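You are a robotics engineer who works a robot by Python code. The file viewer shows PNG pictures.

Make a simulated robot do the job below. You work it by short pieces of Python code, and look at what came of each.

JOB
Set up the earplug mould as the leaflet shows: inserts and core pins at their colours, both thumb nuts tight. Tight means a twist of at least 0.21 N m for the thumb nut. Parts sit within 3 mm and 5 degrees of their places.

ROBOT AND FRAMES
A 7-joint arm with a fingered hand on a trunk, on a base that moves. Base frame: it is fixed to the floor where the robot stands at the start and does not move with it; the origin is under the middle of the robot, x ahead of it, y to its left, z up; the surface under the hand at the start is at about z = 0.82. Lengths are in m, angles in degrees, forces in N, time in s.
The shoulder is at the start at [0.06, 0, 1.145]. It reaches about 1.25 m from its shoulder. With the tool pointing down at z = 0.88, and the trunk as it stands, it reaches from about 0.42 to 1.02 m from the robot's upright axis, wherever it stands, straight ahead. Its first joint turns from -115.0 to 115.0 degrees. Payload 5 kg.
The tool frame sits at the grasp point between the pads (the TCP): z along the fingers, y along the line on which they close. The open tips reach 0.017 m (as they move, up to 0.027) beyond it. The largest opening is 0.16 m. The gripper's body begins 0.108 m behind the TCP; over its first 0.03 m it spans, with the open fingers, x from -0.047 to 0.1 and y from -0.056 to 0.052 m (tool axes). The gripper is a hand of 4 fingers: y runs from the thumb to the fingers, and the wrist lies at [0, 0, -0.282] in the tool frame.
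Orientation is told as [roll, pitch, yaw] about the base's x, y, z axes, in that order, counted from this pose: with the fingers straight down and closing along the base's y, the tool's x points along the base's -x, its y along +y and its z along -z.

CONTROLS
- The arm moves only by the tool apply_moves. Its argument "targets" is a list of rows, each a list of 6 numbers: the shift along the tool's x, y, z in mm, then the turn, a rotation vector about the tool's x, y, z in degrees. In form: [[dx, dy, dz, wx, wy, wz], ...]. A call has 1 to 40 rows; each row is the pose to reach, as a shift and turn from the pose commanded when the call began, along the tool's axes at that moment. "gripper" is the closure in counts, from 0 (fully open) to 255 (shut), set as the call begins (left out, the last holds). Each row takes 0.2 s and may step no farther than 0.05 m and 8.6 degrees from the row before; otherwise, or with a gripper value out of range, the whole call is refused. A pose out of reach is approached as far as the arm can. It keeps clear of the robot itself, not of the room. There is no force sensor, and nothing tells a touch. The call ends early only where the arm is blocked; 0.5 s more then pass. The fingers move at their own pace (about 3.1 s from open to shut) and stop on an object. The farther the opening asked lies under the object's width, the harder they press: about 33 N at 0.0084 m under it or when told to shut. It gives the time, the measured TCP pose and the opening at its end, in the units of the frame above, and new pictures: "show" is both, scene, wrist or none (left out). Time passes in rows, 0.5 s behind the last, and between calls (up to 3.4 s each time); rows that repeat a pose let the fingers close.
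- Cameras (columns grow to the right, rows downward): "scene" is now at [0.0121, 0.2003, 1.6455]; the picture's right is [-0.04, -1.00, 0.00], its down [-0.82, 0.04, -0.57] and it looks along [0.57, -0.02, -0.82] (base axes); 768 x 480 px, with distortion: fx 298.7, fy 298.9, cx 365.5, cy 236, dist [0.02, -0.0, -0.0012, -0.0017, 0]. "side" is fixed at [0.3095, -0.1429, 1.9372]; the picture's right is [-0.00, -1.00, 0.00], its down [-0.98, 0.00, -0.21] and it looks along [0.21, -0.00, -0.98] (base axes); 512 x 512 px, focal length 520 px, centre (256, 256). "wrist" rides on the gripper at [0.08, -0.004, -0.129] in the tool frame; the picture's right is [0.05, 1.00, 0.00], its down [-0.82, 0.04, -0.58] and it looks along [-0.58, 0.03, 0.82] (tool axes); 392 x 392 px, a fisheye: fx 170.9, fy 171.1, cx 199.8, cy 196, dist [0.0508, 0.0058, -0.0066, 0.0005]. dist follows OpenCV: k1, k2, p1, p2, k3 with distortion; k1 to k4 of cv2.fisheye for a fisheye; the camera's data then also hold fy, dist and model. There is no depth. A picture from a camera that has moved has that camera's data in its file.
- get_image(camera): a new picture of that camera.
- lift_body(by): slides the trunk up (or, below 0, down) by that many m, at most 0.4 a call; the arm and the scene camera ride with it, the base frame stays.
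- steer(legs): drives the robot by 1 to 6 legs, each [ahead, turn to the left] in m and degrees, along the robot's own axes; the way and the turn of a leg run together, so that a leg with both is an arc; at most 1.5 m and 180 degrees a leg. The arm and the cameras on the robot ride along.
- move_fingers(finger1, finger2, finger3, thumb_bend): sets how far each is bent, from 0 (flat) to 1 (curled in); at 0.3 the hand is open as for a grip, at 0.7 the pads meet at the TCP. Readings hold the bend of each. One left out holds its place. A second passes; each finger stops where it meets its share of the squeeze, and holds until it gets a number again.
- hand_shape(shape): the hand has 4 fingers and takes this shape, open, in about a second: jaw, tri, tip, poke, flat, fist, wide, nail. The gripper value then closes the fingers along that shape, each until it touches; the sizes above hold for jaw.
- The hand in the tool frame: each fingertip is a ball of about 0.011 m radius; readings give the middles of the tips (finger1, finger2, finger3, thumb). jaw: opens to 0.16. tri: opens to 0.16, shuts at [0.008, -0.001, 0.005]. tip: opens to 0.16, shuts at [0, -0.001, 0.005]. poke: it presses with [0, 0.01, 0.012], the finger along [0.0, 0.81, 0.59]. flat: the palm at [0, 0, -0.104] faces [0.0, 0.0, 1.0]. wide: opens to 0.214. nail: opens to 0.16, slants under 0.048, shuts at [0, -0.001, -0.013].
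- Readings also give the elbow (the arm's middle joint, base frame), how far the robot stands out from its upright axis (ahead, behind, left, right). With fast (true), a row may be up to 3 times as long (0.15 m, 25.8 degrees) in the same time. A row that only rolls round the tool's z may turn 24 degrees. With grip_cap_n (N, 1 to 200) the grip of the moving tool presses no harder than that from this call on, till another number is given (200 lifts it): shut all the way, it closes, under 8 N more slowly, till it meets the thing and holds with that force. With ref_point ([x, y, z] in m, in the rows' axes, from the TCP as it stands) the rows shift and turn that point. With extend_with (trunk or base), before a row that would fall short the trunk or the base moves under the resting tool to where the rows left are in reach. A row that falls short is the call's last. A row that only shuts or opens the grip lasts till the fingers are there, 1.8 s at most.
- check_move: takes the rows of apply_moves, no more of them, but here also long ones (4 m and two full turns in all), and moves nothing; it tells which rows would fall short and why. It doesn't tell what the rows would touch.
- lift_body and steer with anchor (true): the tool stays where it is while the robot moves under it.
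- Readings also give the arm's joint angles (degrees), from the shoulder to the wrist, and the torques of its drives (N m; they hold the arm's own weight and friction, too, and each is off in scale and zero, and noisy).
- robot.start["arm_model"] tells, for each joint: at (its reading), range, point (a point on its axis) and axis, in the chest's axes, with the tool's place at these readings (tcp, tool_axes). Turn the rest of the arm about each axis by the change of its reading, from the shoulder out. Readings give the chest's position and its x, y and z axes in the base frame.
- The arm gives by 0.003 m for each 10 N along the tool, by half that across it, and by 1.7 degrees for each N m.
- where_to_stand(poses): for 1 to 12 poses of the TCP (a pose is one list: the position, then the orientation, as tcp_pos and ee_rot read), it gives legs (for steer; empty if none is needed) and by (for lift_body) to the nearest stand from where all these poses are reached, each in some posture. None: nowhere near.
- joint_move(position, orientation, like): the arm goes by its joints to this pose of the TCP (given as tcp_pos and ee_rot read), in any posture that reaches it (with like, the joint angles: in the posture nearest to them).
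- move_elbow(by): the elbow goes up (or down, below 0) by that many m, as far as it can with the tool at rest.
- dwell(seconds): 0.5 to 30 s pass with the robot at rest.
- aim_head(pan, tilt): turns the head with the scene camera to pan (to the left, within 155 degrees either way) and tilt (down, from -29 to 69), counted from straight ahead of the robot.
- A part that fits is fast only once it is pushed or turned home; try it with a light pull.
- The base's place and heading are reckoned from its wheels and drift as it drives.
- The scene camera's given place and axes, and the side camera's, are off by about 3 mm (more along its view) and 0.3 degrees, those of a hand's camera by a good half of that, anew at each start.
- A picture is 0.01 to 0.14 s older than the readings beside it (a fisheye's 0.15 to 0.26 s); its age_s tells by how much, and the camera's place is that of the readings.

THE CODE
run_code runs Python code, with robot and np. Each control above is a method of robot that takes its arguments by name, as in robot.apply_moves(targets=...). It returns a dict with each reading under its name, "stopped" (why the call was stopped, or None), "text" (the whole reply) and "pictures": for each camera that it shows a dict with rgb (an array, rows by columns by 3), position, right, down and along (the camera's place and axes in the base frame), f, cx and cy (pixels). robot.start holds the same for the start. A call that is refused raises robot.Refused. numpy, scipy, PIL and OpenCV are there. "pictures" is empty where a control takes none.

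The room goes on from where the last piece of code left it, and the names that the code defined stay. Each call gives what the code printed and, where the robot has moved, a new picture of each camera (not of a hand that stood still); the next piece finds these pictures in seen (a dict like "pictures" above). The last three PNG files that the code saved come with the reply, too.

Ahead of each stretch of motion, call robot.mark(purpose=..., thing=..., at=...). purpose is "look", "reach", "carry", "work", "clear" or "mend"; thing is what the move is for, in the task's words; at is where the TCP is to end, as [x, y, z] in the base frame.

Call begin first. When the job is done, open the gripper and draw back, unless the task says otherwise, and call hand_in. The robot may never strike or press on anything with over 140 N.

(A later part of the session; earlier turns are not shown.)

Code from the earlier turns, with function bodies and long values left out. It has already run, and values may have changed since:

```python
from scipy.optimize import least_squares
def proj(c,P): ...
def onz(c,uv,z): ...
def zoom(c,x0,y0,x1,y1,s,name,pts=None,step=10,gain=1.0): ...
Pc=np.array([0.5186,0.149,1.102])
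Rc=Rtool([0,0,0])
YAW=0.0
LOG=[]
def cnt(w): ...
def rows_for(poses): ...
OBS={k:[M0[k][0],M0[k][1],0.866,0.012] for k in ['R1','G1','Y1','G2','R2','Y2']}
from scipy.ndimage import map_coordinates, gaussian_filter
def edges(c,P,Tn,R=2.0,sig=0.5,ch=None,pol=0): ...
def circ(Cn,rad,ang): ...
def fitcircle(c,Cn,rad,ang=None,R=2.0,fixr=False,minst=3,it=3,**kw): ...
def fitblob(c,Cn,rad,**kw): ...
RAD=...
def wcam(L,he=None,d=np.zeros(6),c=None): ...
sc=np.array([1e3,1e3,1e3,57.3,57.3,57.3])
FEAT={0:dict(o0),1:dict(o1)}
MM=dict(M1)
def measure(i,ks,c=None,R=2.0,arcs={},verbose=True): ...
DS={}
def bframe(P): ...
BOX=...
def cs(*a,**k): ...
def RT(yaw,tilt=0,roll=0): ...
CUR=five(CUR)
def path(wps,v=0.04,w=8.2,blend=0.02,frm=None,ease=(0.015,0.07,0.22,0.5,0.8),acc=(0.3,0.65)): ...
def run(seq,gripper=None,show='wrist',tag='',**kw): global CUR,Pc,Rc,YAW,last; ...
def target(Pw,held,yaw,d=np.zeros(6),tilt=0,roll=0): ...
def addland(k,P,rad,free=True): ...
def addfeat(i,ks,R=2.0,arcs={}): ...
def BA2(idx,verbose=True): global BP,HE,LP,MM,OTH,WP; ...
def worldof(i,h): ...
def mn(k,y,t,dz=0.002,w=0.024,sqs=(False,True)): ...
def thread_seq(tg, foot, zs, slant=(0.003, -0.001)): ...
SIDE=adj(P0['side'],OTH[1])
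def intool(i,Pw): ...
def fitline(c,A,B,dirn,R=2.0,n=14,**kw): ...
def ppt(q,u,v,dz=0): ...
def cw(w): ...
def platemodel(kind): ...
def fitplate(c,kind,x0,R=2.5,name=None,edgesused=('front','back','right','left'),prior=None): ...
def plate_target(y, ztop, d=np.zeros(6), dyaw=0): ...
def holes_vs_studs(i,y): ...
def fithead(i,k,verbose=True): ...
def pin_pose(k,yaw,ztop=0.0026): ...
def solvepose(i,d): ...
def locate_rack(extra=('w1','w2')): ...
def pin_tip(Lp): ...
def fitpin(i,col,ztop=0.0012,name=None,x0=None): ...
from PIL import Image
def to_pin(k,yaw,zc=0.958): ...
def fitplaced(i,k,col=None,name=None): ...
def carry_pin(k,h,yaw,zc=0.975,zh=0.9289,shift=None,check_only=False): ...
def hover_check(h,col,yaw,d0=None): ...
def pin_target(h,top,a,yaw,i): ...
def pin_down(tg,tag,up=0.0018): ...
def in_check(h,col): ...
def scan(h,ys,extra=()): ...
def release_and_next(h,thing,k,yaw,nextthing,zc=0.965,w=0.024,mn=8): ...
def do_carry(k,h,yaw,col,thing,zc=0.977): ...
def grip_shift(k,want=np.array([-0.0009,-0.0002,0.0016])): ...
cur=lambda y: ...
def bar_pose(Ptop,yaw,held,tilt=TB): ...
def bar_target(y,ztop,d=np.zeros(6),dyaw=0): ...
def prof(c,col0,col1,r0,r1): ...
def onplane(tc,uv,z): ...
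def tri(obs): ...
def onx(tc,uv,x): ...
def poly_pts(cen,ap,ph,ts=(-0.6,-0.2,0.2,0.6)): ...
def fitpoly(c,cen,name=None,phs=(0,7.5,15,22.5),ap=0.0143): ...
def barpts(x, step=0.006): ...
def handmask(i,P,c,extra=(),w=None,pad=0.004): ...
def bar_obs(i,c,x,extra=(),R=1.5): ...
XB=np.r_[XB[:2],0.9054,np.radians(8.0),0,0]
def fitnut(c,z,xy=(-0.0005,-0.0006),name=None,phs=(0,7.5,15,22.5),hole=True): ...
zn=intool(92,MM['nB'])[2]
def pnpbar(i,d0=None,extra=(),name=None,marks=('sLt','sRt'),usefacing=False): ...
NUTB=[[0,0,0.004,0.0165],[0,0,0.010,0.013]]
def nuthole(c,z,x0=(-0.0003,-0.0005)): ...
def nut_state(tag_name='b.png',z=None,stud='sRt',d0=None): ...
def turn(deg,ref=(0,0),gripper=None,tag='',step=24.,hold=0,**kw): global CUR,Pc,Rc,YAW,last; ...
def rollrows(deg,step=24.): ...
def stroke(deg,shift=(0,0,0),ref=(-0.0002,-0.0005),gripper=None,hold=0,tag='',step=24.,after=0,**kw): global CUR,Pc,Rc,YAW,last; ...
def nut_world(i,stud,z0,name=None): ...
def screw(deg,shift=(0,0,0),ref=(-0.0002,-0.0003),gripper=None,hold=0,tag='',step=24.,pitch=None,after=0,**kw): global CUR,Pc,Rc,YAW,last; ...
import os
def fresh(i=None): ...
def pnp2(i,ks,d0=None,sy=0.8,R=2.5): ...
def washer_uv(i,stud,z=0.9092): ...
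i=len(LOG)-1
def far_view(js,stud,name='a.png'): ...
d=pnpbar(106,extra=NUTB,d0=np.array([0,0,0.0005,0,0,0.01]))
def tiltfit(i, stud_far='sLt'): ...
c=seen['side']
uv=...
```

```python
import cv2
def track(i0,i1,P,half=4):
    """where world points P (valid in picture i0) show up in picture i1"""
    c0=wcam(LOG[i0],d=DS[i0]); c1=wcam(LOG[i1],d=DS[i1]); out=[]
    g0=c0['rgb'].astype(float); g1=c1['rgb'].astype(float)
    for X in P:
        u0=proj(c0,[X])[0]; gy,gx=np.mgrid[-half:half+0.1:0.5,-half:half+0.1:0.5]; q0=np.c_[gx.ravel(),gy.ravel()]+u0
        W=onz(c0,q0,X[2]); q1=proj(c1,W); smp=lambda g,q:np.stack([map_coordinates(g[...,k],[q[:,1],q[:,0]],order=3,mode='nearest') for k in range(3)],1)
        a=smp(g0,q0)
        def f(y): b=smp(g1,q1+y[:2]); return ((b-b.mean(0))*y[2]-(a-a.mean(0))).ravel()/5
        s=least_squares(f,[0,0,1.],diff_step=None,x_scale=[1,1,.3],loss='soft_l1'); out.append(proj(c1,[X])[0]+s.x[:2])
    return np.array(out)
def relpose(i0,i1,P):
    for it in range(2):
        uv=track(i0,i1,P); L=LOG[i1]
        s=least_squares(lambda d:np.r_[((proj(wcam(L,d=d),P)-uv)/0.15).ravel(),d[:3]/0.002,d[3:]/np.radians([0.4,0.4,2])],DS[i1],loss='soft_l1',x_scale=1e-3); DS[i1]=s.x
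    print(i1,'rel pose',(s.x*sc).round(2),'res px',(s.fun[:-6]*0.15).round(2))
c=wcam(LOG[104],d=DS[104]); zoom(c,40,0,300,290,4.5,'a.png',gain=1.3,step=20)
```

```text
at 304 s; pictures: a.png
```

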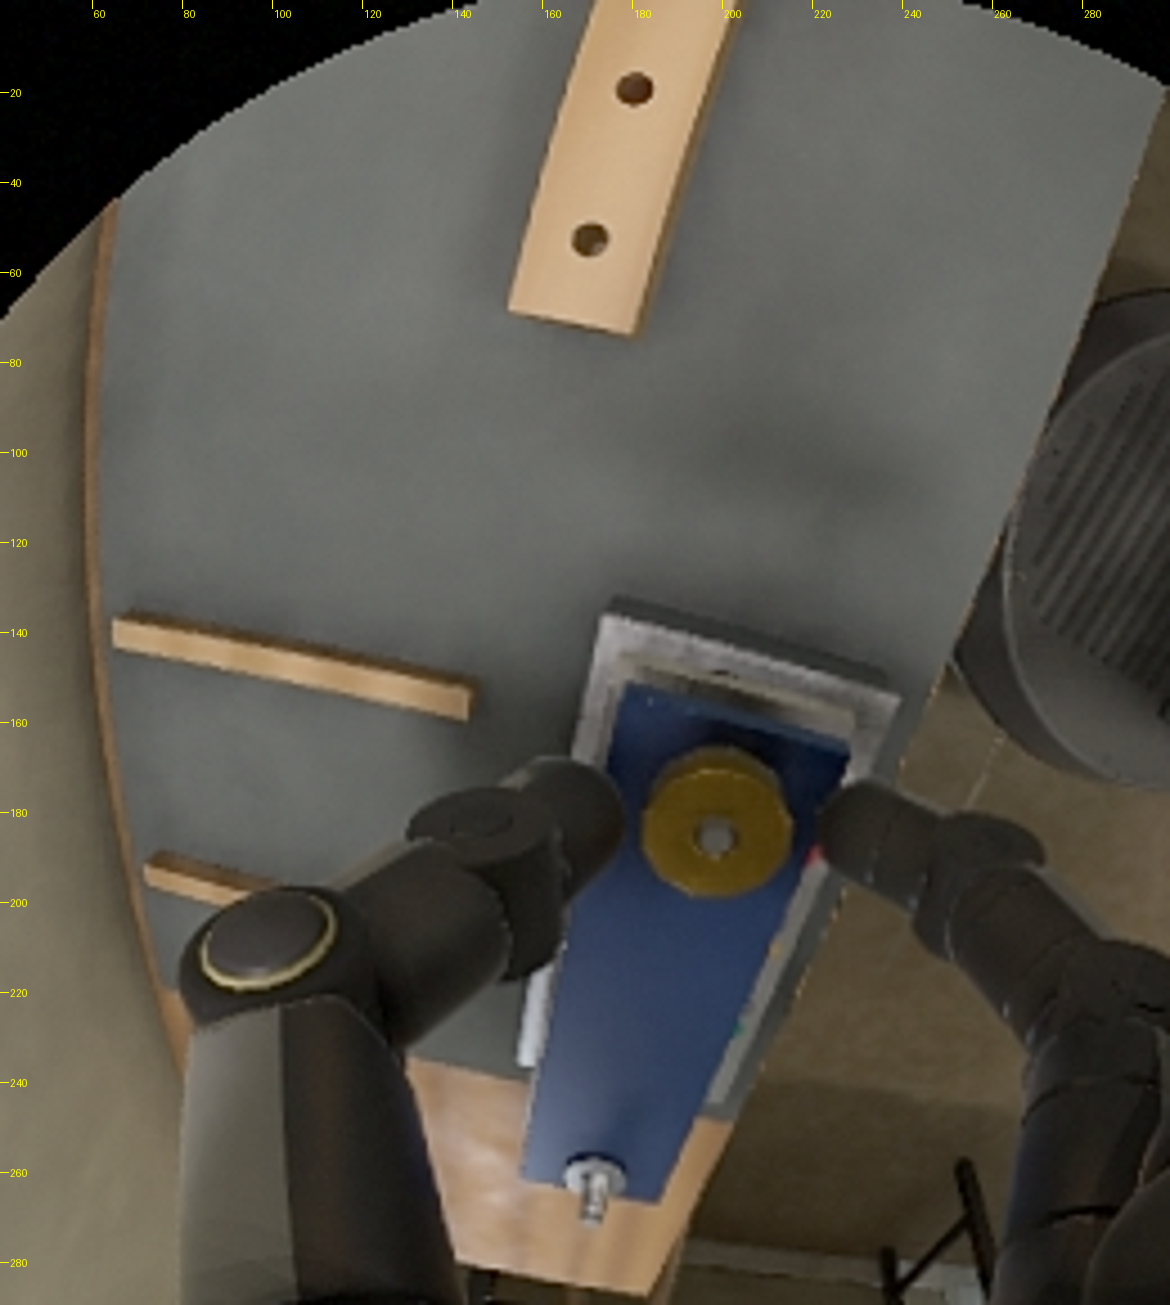

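```python
c=wcam(LOG[104],d=DS[104])
STAT=np.array([onz(c,np.array([uv],float),z) for uv,z in(((180.5,19),0.8567),((170.5,52.5),0.8567),((153,68),0.8567),((180,73.5),0.8567),((65,140),0.8436),((143,156),0.8436),((72.5,193),0.8436),((183,287),0.830),((201,248.5),0.8314))])
TEST={'base near L':((173.5,136.5),0.8534),'base near R':((239,154.5),0.8534),'base far':((154.3,236),0.8534),'bar far L':((155,261.5),0.9054),'bar far R':((185.5,266.8),0.9054),'washer L':((171.5,257.5),0.9085),'stud L':((171,270.5),0.9258),'bar near L':((178.3,152.5),0.9)}
TP=np.array([onz(c,np.array([uv],float),z) for uv,z in TEST.values()])
for j in(103,106):
    relpose(104,j,STAT); cj=wcam(LOG[j],d=DS[j]); uv=track(104,j,TP,half=2.5)
    for k,X,u in zip(TEST,TP,uv):
        J=proj(cj,[X+[0,0,0.001]])[0]-proj(cj,[X])[0]; e=u-proj(cj,[X])[0]; print('  ',k,e.round(2),'as dz mm',round(e@J/(J@J),2))
```

```text
103 rel pose [-0.84  0.48 -0.39  0.11  0.16  1.38] res px [ 0.06 -0.05  0.05  0.09 -0.08  0.04  0.05 -0.05  0.01  0.02 -0.25 -0.03  0.06 -0.01  0.14  0.08 -0.11 -0.07]
   base near L [ 0.11 -0.15] as dz mm -0.73
   base near R [-0.12 -0.13] as dz mm -0.5
   base far [-0.17 -0.19] as dz mm -0.31
   bar far L [-0.05 -0.11] as dz mm -0.18
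   bar far R [-0.02 -0.22] as dz mm -0.41
   washer L [-0.22 -0.13] as dz mm -0.16
   stud L [ 0.19 -0.28] as dz mm -0.5
   bar near L [0.02 0.03] as dz mm 0.06
106 rel pose [-0.86  0.59 -0.21  0.2   0.12  2.35] res px [ 0.02 -0.01 -0.01  0.07  0.01  0.06  0.05  0.01 -0.05 -0.04 -0.27 -0.04 -0.02 -0.07  0.16  0.03  0.06 -0.  ]
   base near L [ 0.13 -0.18] as dz mm -0.85
   base near R [ 0.1  -0.09] as dz mm -0.1
   base far [-0.   -0.08] as dz mm -0.18
   bar far L [-0.14  0.84] as dz mm 1.56
   bar far R [-0.52  1.04] as dz mm 1.99
   washer L [-0.15  1.04] as dz mm 1.84
   stud L [ 0.02 -0.  ] as dz mm -0.0
   bar near L [-1.2  -0.21] as dz mm 0.34
at 304 s; pictures: none, as the robot has not moved
```

```python
import inspect
robot.mark(purpose='mend',thing='right thumb nut',at=[float(CUR[0]),float(CUR[1]),float(CUR[2]+0.0005)])
r=screw(-155,tag='back off R')
i=len(LOG)-1
DS[i]=DS[104].copy()
d=pnpbar(i,d0=DS[104],extra=NUTB)
Image.fromarray(r['pictures']['wrist']['rgb']).resize((1176,1176),Image.BICUBIC).save('a.png')
```

```text
107 back off R rows 8 t 306.6 cmd [  0.5148   0.1786   0.9222 -94.       0.       0.    ] err mm [ 2.4 -1.1  1. ] [ 0.1 -0.2  0.3] w 0.0249 [0.27, 0.65, 0.27, 0.64] tq [-0.19, -26.1, 2.78, -10.71, 0.12, 0.02, -0.24] 
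bar pose 107 [-1.27 -0.35 -0.17 -0.04  0.13  0.06] n 41 ['sRt'] med px 0.27
at 307 s; pictures: scene, wrist, side, a.png
```

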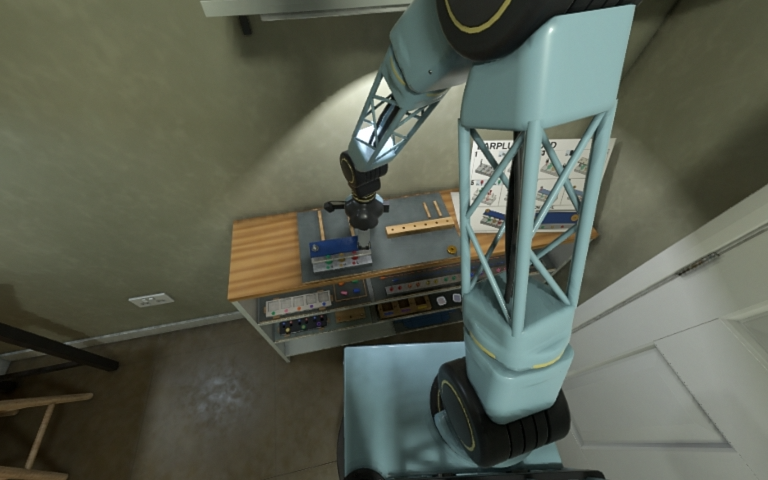

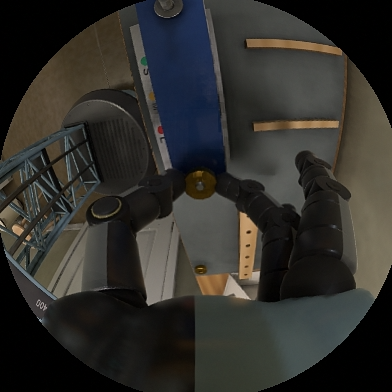

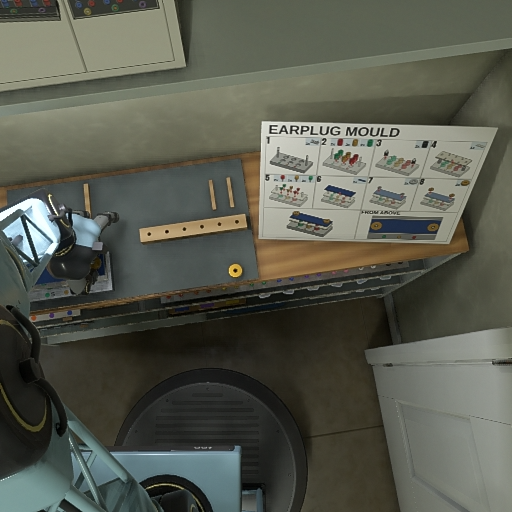

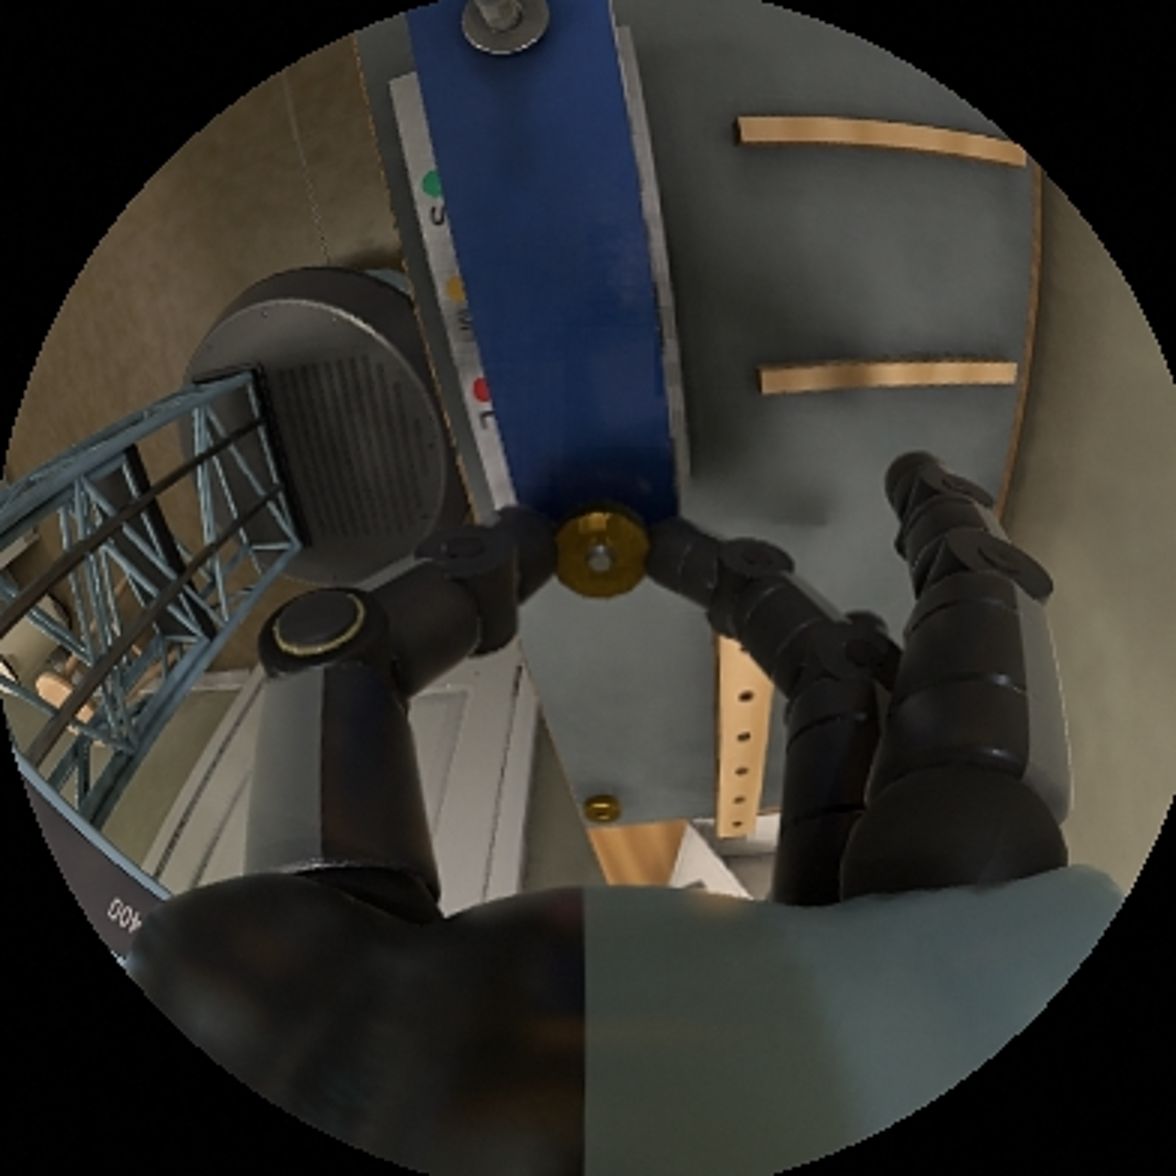

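```python
g=robot.get_image(camera='wrist')
print(g.keys())
LOG.append(dict(tag='still',P=Pc.copy(),R=Rc.copy(),yaw=YAW,r={**LOG[-1]['r'],'pictures':g['pictures']}))
i=len(LOG)-1
d=pnpbar(i,d0=DS[107],extra=NUTB,name='b.png')
try: washer_uv(i,'sLt')
except Exception as e: print(e)
c=wcam(LOG[i],d=DS[i]); print(c['position'])
pts=np.vstack([proj(c,barpts(XB)[0]),proj(c,[MM['sLt']]),proj(c,circ(np.r_[MM['sLt'][:2],0.9092],0.0105,np.arange(0,360,30.))[0])])
zoom(c,120,0,230,60,9,'a.png',pts=pts,gain=1.2)
print(OBS,BOX)
print(MM['nA'],MM['nB'])
for j in range(88,100): print(j,LOG[j]['tag'],LOG[j]['P'].round(4),LOG[j]['yaw'],(DS[j]*sc).round(2) if j in DS else '')
```

```text
dict_keys(['stopped', 'text', 'taken', 'pictures'])
bar pose 108 [-1.28 -0.35 -0.19 -0.04  0.13  0.06] n 41 ['sRt'] med px 0.27
108 washer sLt u,v mm [[ 0.54 -0.15]] r 10.65 0.06
[0.5151 0.257  1.0498]
{'nA': [np.float64(0.5116955299985428), np.float64(-0.10182759151933667), np.float64(0.8443544477695063), 0.0145], 'sRt': [np.float64(0.5139097537209836), np.float64(0.17870163176359397), np.float64(0.9258134048578824), 0.004], 'sLt': [np.float64(0.49214377267856246), np.float64(0.324896810134218), np.float64(0.9258134048578824), 0.004]} {'base': [-0.048, 0.0355, -0.09, 0.09, np.float64(0.8535949635312805)], 'rack': [0.0455, 0.0755, -0.388, -0.16, np.float64(0.8567168722696131)], 'plate': [-0.029, 0.029, -0.09, 0.091, np.float64(0.8835676178293094)], 'rest1': [0.065, 0.195, -0.052, -0.042, 0.8436], 'rest2': [0.065, 0.195, 0.042, 0.052, 0.8436], 'bar': [-0.025, 0.025, -0.09, 0.09, 0.9056], 'sticks': [0.1, 0.169, -0.372, -0.321, 0.839]}
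[ 0.5117 -0.1018  0.8445] [ 0.562  -0.0104  0.8446]
88 w2 over sR [0.5138 0.1802 0.9268] -35.0 [-0.4   0.56  0.56  0.04  0.09  0.21]
89 w2 on tip [0.5136 0.1798 0.9194] -35.0 [-0.51  0.99  0.38  0.09  0.04  0.35]
90 w2 down [0.5139 0.1798 0.9037] -35.0 [-0.35  0.77  0.15  0.05 -0.01  0.25]
91 off w2 [0.5139 0.1798 0.955 ] -35.0 [-0.71  0.62 -0.52 -0.03 -0.01  0.32]
92 at nB [ 0.5614 -0.0102  0.8452] 9.0 [-0.01  0.1   1.82  0.06 -0.04 -0.19]
93 lift nB [ 0.5614 -0.0102  0.8892] 9.0 
94 nB over sR [0.5138 0.1778 0.9461] 116.0 [-0.8  -0.15 -0.22 -0.03  0.   -0.03]
95 nB on tip [0.5144 0.1782 0.9384] 116.0 [-0.64  0.42  0.87  0.11 -0.01  0.16]
96 nB push [0.5143 0.1778 0.9358] 116.0 [-0.52  0.46  0.44  0.08 -0.02  0.16]
97 nB push [0.5143 0.1778 0.9323] 116.0 [-0.44 -0.14  0.2   0.01  0.04  0.03]
98 nB push [0.5142 0.178  0.9263] 116.0 [-0.85  0.22  2.45  0.04  0.09  0.25]
99 turn R1 [0.5142 0.178  0.9263] -244.0 [-0.24 -0.33  1.86  0.23  0.12  0.7 ]
at 307 s; pictures: b.png, a.png
```

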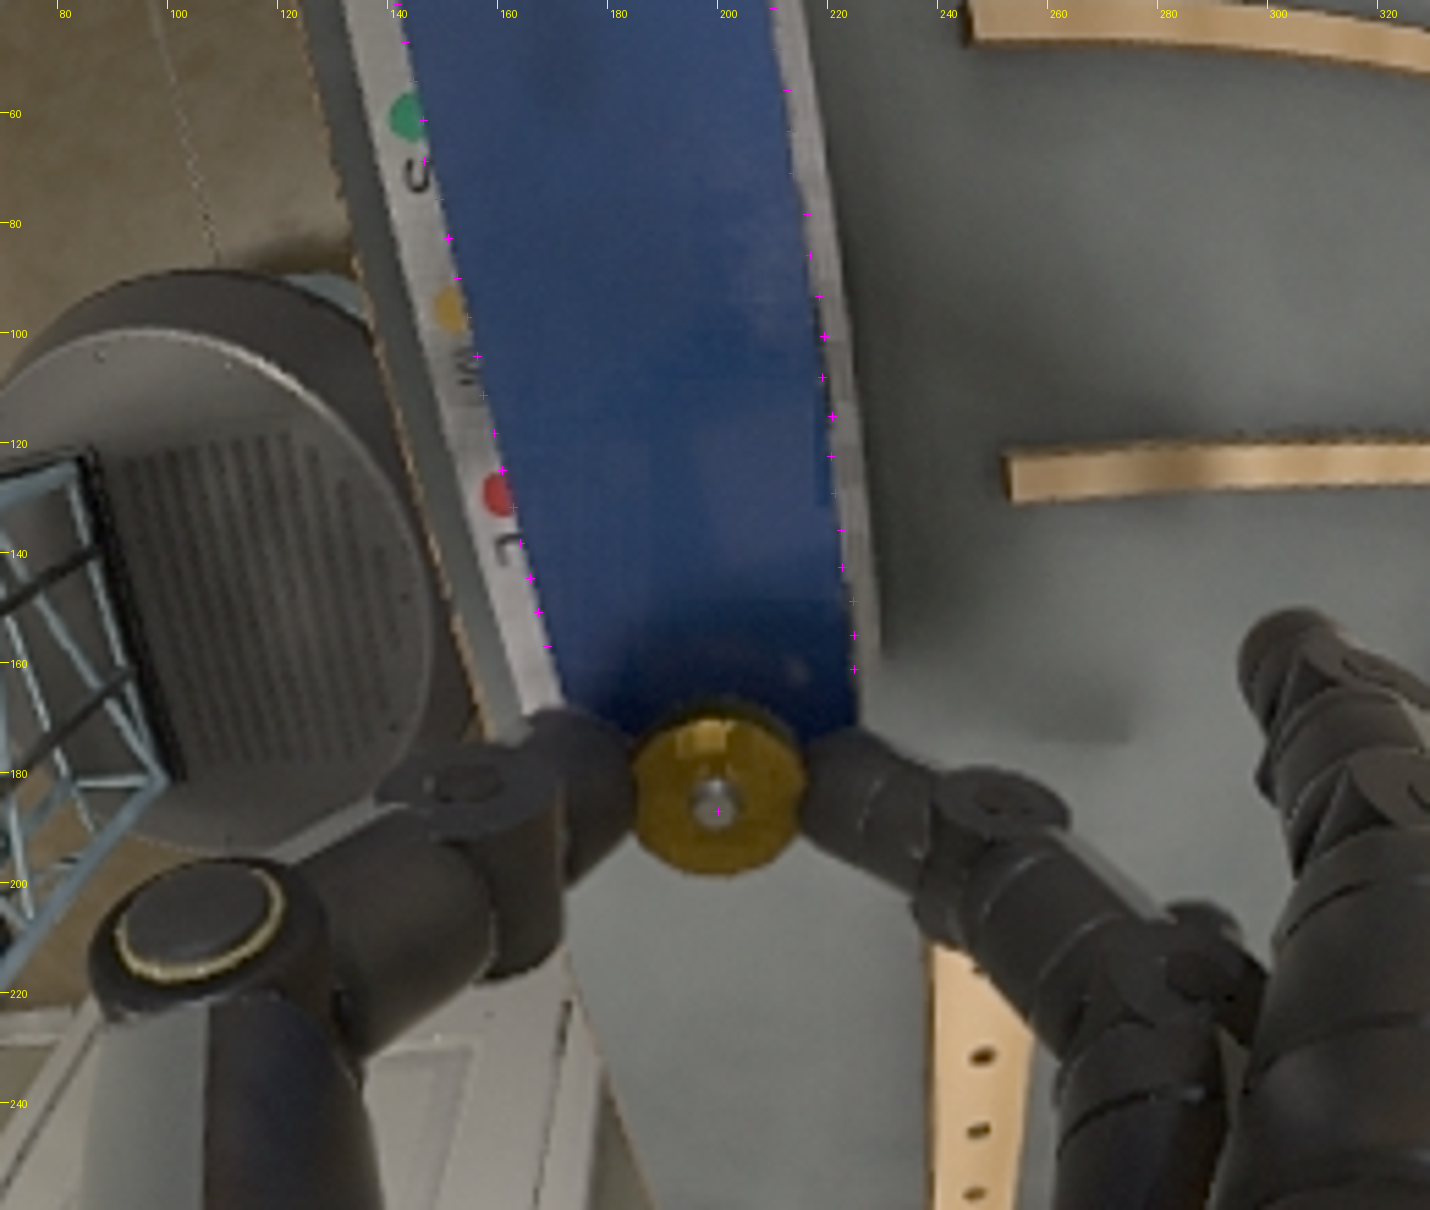

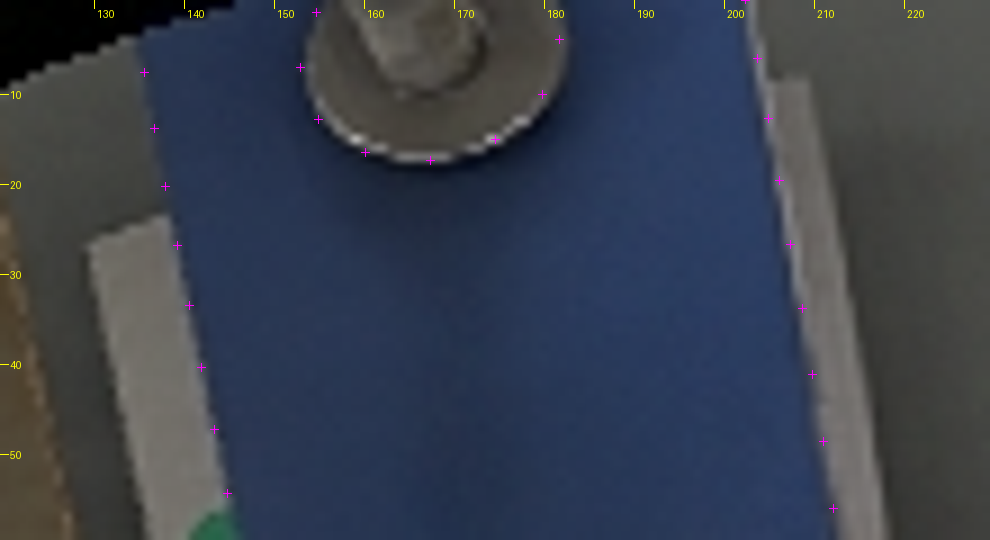

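```python
g=robot.get_image(camera='side'); cS=g['pictures']['side']
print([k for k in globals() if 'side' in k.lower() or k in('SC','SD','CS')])
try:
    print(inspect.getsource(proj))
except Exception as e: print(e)
pts=np.vstack([proj(cS,circ(MM['nA'],0.0145,np.arange(0,360,30.))[0]),proj(cS,[MM['nA']])])
zoom(cS,215,250,260,290,18,'a.png',pts=pts,step=5)
OBS['nB']=[MM['sRt'][0],MM['sRt'][1],0.9233,0.0145]
for yaw in (-89,-59,-29,1,31,61,91,121):
    p=target([*MM['nA'][:2],0.8452],[-0.0003,-0.0006,0],yaw)
    print(yaw,cs(p,0.038,skip=('nA','mat'),n=3),cs(p,0.026,skip=('nA','mat'),n=2))
```

```text
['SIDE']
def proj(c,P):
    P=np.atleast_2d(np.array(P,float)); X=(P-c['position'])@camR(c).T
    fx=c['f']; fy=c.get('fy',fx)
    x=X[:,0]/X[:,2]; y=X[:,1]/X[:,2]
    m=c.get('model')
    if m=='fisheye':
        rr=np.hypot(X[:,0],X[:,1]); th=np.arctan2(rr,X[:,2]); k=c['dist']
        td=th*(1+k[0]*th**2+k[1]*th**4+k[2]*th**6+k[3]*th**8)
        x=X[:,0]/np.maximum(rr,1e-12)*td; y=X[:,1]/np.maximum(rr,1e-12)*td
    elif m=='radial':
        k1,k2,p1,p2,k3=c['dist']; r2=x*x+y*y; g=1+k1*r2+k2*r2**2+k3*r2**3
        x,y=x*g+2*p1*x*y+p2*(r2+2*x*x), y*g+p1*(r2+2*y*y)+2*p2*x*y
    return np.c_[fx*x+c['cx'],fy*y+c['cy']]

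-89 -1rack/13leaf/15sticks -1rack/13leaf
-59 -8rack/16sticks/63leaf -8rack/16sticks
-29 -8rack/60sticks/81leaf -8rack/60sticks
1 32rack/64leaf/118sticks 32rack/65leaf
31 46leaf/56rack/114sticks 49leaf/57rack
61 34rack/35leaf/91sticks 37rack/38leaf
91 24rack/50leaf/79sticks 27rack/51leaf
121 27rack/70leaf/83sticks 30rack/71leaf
at 307 s; pictures: a.png
```

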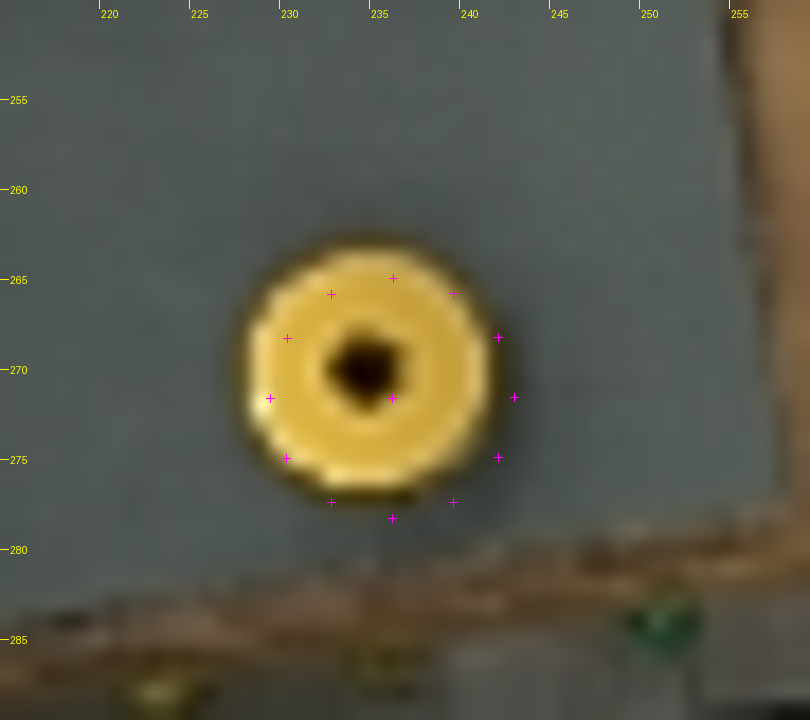

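```python
print(type(SIDE), SIDE.keys() if isinstance(SIDE,dict) else SIDE)
c2={**SIDE,'rgb':cS['rgb']}
print(proj(c2,[MM['nA']]))
im=cS['rgb'].astype(float); sub=im[262:279,226:244]; m=(sub[...,0]-sub[...,2]); 
from scipy.ndimage import binary_fill_holes
mk=binary_fill_holes(m>45); yy,xx=np.nonzero(mk); print(xx.mean()+226,yy.mean()+262, onz(c2,np.array([[xx.mean()+226,yy.mean()+262]]),0.8445))
P0=CUR.copy()
pA=target([*MM['nA'][:2],0.8452],[-0.0003,-0.0006,0],31,d=np.array([0.0002,0.0003,0,0,0,0]))
wps=[np.r_[P0[:2],0.965,P0[3],0,0], np.r_[pA[:2],0.93,31,0,0], pA]
seq=path(wps,blend=[0.02,0.045])
for p in seq: print(p.round(4),cs(p,0.038,skip=('mat',),n=2))
print(robot.check_move(targets=rows_for([(p[:3],RT(*p[3:])) for p in seq]))['text'])
```

```text
<class 'dict'> dict_keys(['position', 'right', 'down', 'along', 'f', 'cx', 'cy', 'age_s', 'rgb'])
[[234.9463 270.1963]]
234.89156626506025 270.2831325301205 [ 0.5115 -0.1017  0.8445]
[  0.5148   0.1786   0.9341 -94.       0.       0.    ] 5nB/12bar
[  0.5148   0.1747   0.9583 -92.2563   0.       0.    ] 22nB/27sRt
[  0.5145   0.1565   0.9622 -84.1364   0.       0.    ] 28nB/33sRt
[  0.5143   0.1383   0.96   -76.0165   0.       0.    ] 32nB/38sRt
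[  0.514    0.12     0.9577 -67.8966   0.       0.    ] 38nB/46sRt
[  0.5138   0.1018   0.9554 -59.7767   0.       0.    ] 47nB/55bar
[  0.5135   0.0836   0.9531 -51.6567   0.       0.    ] 58nB/64bar
[  0.5133   0.0654   0.9509 -43.5368   0.       0.    ] 54nB/60bar
[  0.513    0.0472   0.9486 -35.4169   0.       0.    ] 42nB/47sRt
[  0.5127   0.029    0.9463 -27.297    0.       0.    ] 34nB/39sRt
[  0.5125   0.0108   0.944  -19.1771   0.       0.    ] 34nB/39sRt
[  0.5122  -0.0074   0.9418 -11.0571   0.       0.    ] 44nB/51sRt
[ 0.512  -0.0257  0.9395 -2.9372  0.      0.    ] 63nB/65bar
[ 0.5117 -0.0439  0.9372  5.1827  0.      0.    ] 76nB/77nA
[ 0.5115 -0.0621  0.9347 13.3026  0.      0.    ] 74nA/90nB
[ 0.5112 -0.0803  0.9286 21.4225  0.      0.    ] 68nA/91rack
[ 0.511  -0.0983  0.9084 29.4412  0.      0.    ] 49nA/78rack
[ 0.5109 -0.1018  0.8771 31.      0.      0.    ] 20nA/62leaf
[ 0.5109 -0.1018  0.8573 31.      0.      0.    ] 6nA/52leaf
[ 0.5109 -0.1018  0.8486 31.      0.      0.    ] 4nA/48leaf
[ 0.5109 -0.1018  0.8458 31.      0.      0.    ] 4nA/46leaf
[ 0.5109 -0.1018  0.8452 31.      0.      0.    ] 4nA/46leaf
every row is in reach
fingertips at the last pose, as now bent (base frame): [[0.437, -0.036, 0.841], [0.501, -0.083, 0.84], [0.489, -0.005, 0.842], [0.524, -0.122, 0.842]]
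at 307 s; pictures: scene, wrist, side
```

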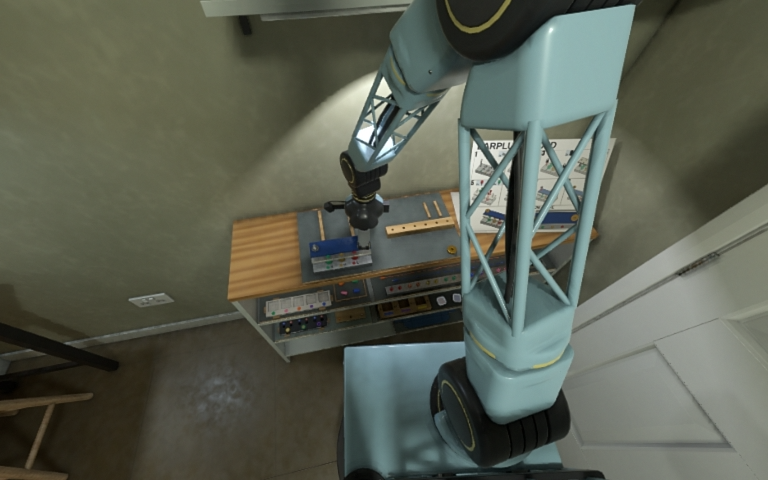

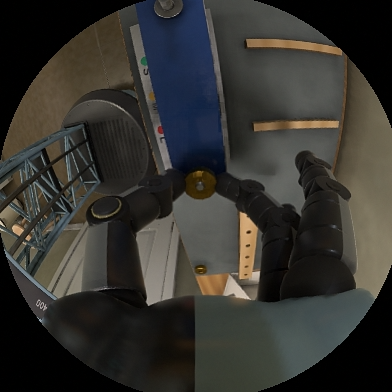

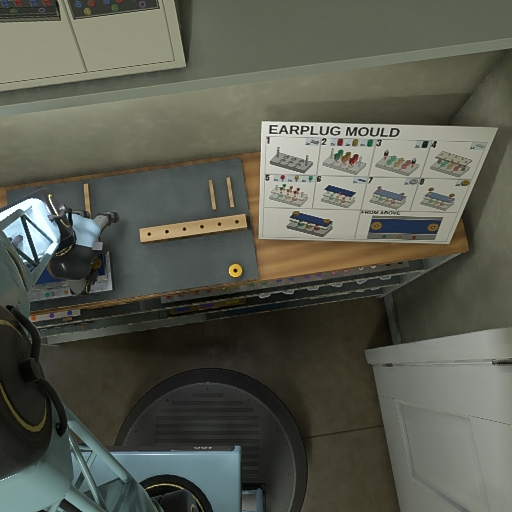

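```python
P0=CUR.copy(); up=np.r_[P0[:2],0.955,P0[3],0,0]
robot.mark(purpose='clear',thing='right thumb nut',at=[float(v) for v in up[:3]])
r=run([P0,P0]+path([up],ease=(0.6,)),gripper=cnt(0.038),tag='off nB')
i=len(LOG)-1
robot.mark(purpose='reach',thing='left thumb nut',at=[float(v) for v in pA[:3]])
wps=[np.r_[pA[:2],0.935,31,0,0], pA]
seq=path(wps,blend=[0.05],acc=(0.6,))
print([cs(p,0.038,skip=('mat',)) for p in seq])
r=run(seq,tag='at nA')
c=r['pictures']['wrist']
cen,ph=fitnut(c,zn,name='a.png')
print(zn,r['fingertips'])
```

```text
109 off nB rows 4 t 308.8 cmd [  0.5148   0.1786   0.955  -94.       0.       0.    ] err mm [ 1.5  0.5 -0.8] [ 0.2 -0.2  0.1] w 0.0385 [0.02, 0.61, 0.02, 0.61] 
['20nB', '23nB', '29nB', '38nB', '48nB', '60nB', '48nB', '37nB', '32nB', '34nB', '47nB', '68nB', '78nB', '76nA', '69nA', '48nA', '20nA', '6nA', '4nA', '4nA', '4nA']
110 at nA rows 21 t 313.0 cmd [ 0.5109 -0.1018  0.8452 31.      0.      0.    ] err mm [ 0.8 -0.5  4. ] [-0.3  0.1 -0.3] w 0.0392 [0.02, 0.61, 0.02, 0.6] 
nut in tool [ 0.01 -0.63  2.37] ap 14.28 phase 29.3 cost 0.15
0.002368382046314575 [[0.03, 0.1253, -0.0152], [-0.0002, 0.0286, 0.0049], [-0.0295, 0.1243, -0.0147], [-0.0004, -0.0316, 0.0035]]
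at 313 s; pictures: scene, wrist, side, a.png
```

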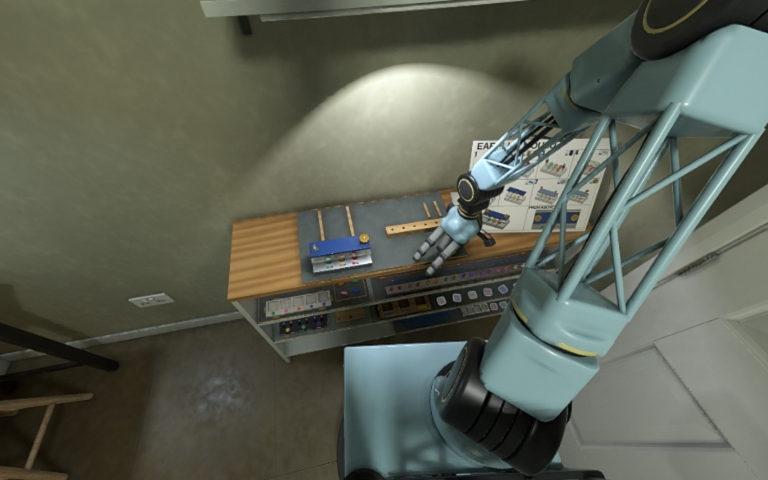

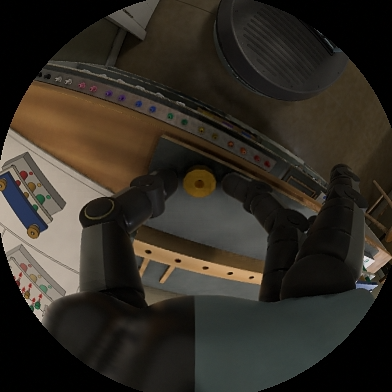

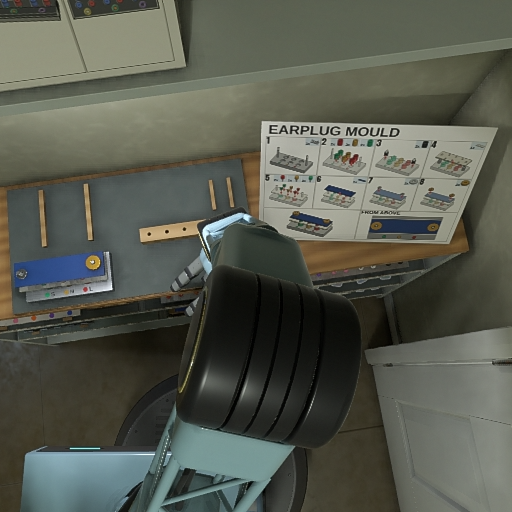

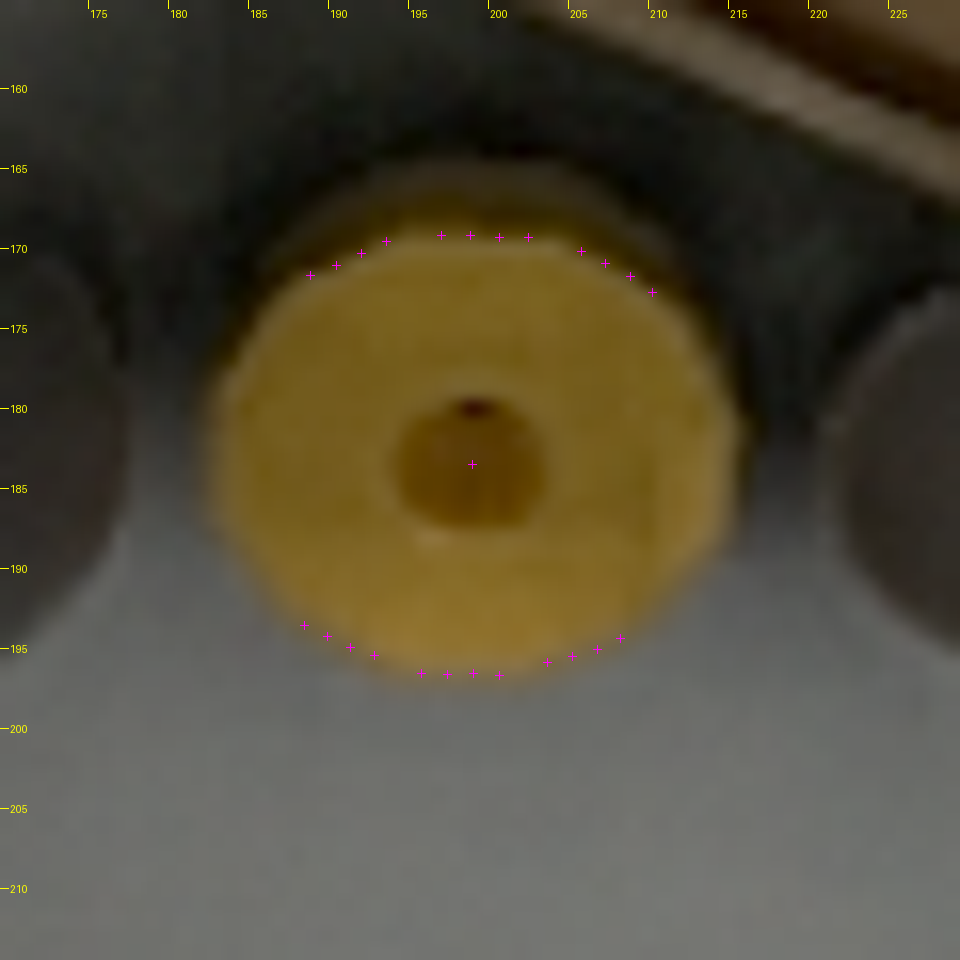

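```python
for j in (92,93,110):
    r=LOG[j]['r']; print(j,np.round(1000*(np.array(r['tcp_pos'])-LOG[j]['P']),1),r['joint torques'],r['fingertips'],r['joint angles'],r['chest position'])
# carry plan
def chk(seq):
    return robot.check_move(targets=rows_for([(p[:3],RT(*p[3:])) for p in seq]))['text']
lift=np.r_[CUR[:2],0.889,31,0,0]
for yawL in (146,161):
    pL=target([*MM['sLt'][:2],0.946],[-0.0003,-0.00055,0],yawL,d=np.array([-0.0005,0.0002,0,0,0,0]))
    seq=path([np.r_[CUR[:2],0.965,31,0,0],np.r_[pL[:2],0.968,yawL,0,0],pL],blend=[0.06,0.015])
    print(yawL,len(seq),[cs(p,0.026,skip=('nA','mat'),sq=True) for p in seq]); print(chk(seq))
```

```text
92 [ 1.  -0.4  2.9] [0.7, -27.26, 4.91, -7.5, 0.11, -0.18, -0.38] [[0.0292, 0.1212, -0.012], [-0.0001, 0.0295, 0.0059], [-0.0304, 0.1243, -0.0135], [-0.0006, -0.0323, 0.004]] [24.4, 35.0, 27.3, 127.6, -38.8, 25.3, -64.7] [-0.0006, 0.0013, 1.1447]
93 [ 1.4 -0.6  1.7] [0.1, -27.88, 6.47, -9.58, 0.22, 0.16, -0.3] [[0.0298, 0.1067, -0.0008], [0.0004, 0.021, 0.0058], [-0.03, 0.0976, 0.0038], [0.0001, -0.025, 0.0047]] [28.8, 31.1, 32.4, 127.5, -34.1, 29.8, -69.1] [0.0, 0.0012, 1.1446]
110 [ 0.8 -0.5  4. ] [-0.17, -24.73, 4.18, -5.58, 0.26, 0.44, -0.23] [[0.03, 0.1253, -0.0152], [-0.0002, 0.0286, 0.0049], [-0.0295, 0.1243, -0.0147], [-0.0004, -0.0316, 0.0035]] [33.4, 32.0, 23.6, 133.0, -36.8, 21.1, -98.9] [-0.0007, 0.0014, 1.1446]
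146 22 ['55leaf', '67leaf', '86rack', '105leaf', '112rack', '110rack', '101bar', '95bar', '92bar', '77nB', '50nB', '30nB', '25sRt', '33nB', '45bar', '45bar', '31sLt', '28sLt', '22sLt', '16sLt', '14sLt', '14sLt']
every row is in reach
fingertips at the last pose, as now bent (base frame): [[0.449, 0.204, 0.961], [0.477, 0.3, 0.94], [0.399, 0.238, 0.961], [0.512, 0.351, 0.942]]
161 23 ['55leaf', '68leaf', '88leaf', '106leaf', '112rack', '110rack', '107bar', '103bar', '100bar', '84nB', '58nB', '36nB', '26sRt', '28nB', '35nB', '45nB', '42sLt', '28sLt', '27sLt', '22sLt', '16sLt', '14sLt', '14sLt']
every row is in reach
fingertips at the last pose, as now bent (base frame): [[0.482, 0.196, 0.961], [0.484, 0.297, 0.94], [0.425, 0.217, 0.961], [0.504, 0.355, 0.942]]
at 313 s; pictures: scene, wrist, side
```

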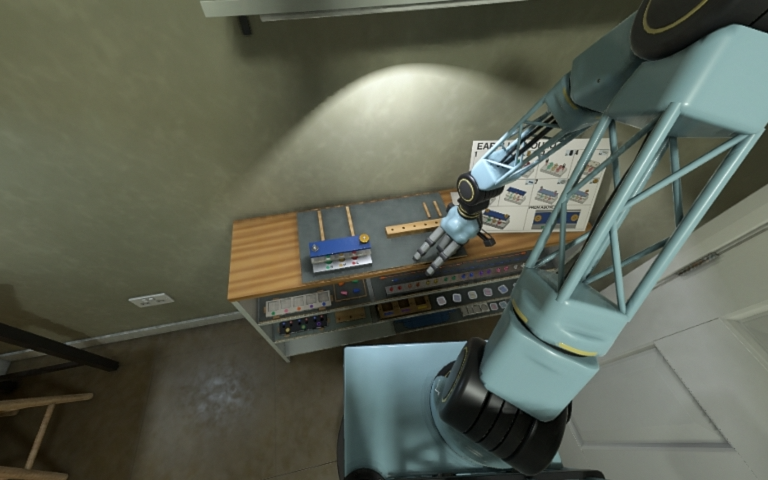

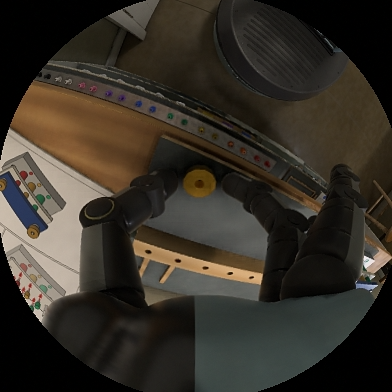

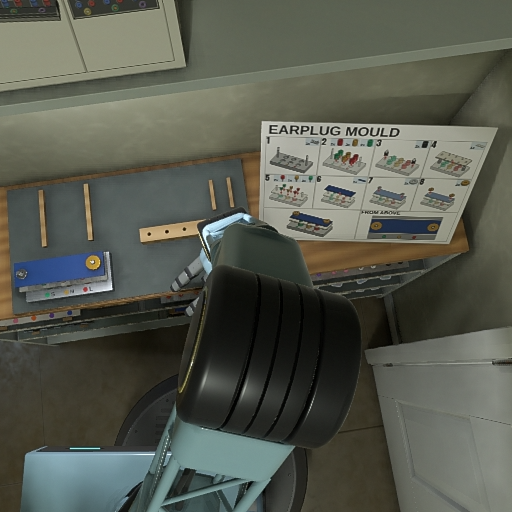

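```python
g0=np.r_[CUR[:2],0.846,31,0,0]; lift=np.r_[CUR[:2],0.889,31,0,0]
robot.mark(purpose='carry',thing='left thumb nut',at=[float(MM['sLt'][0]),float(MM['sLt'][1]),0.9263])
r=run([g0]*4+path([lift],frm=g0,v=0.025,ease=(0.6,)),gripper=cnt(0.016),grip_cap_n=10,tag='lift nA')
c=r['pictures']['wrist']; cen,ph=fitnut(c,zn,name='a.png'); print(r['fingertips'])
c=LOG[93]['r']['pictures']['wrist']; _=fitnut(c,zn,name='b.png')
```

```text
111 lift nA rows 8 t 315.2 cmd [ 0.5109 -0.1018  0.889  31.      0.      0.    ] err mm [1.2 0.3 0.1] [-0.1  0.1 -0.2] w 0.0254 [0.26, 0.65, 0.26, 0.63] 
nut in tool [-0.29 -0.65  2.37] ap 14.04 phase 2.4 cost 0.25
[[0.03, 0.0953, 0.0041], [0.0002, 0.0216, 0.0059], [-0.0296, 0.0953, 0.0031], [-0.0002, -0.0257, 0.0039]]
nut in tool [-0.31 -0.39  2.37] ap 14.48 phase 7.8 cost 0.23
at 315 s; pictures: scene, wrist, side, a.png, b.png
```

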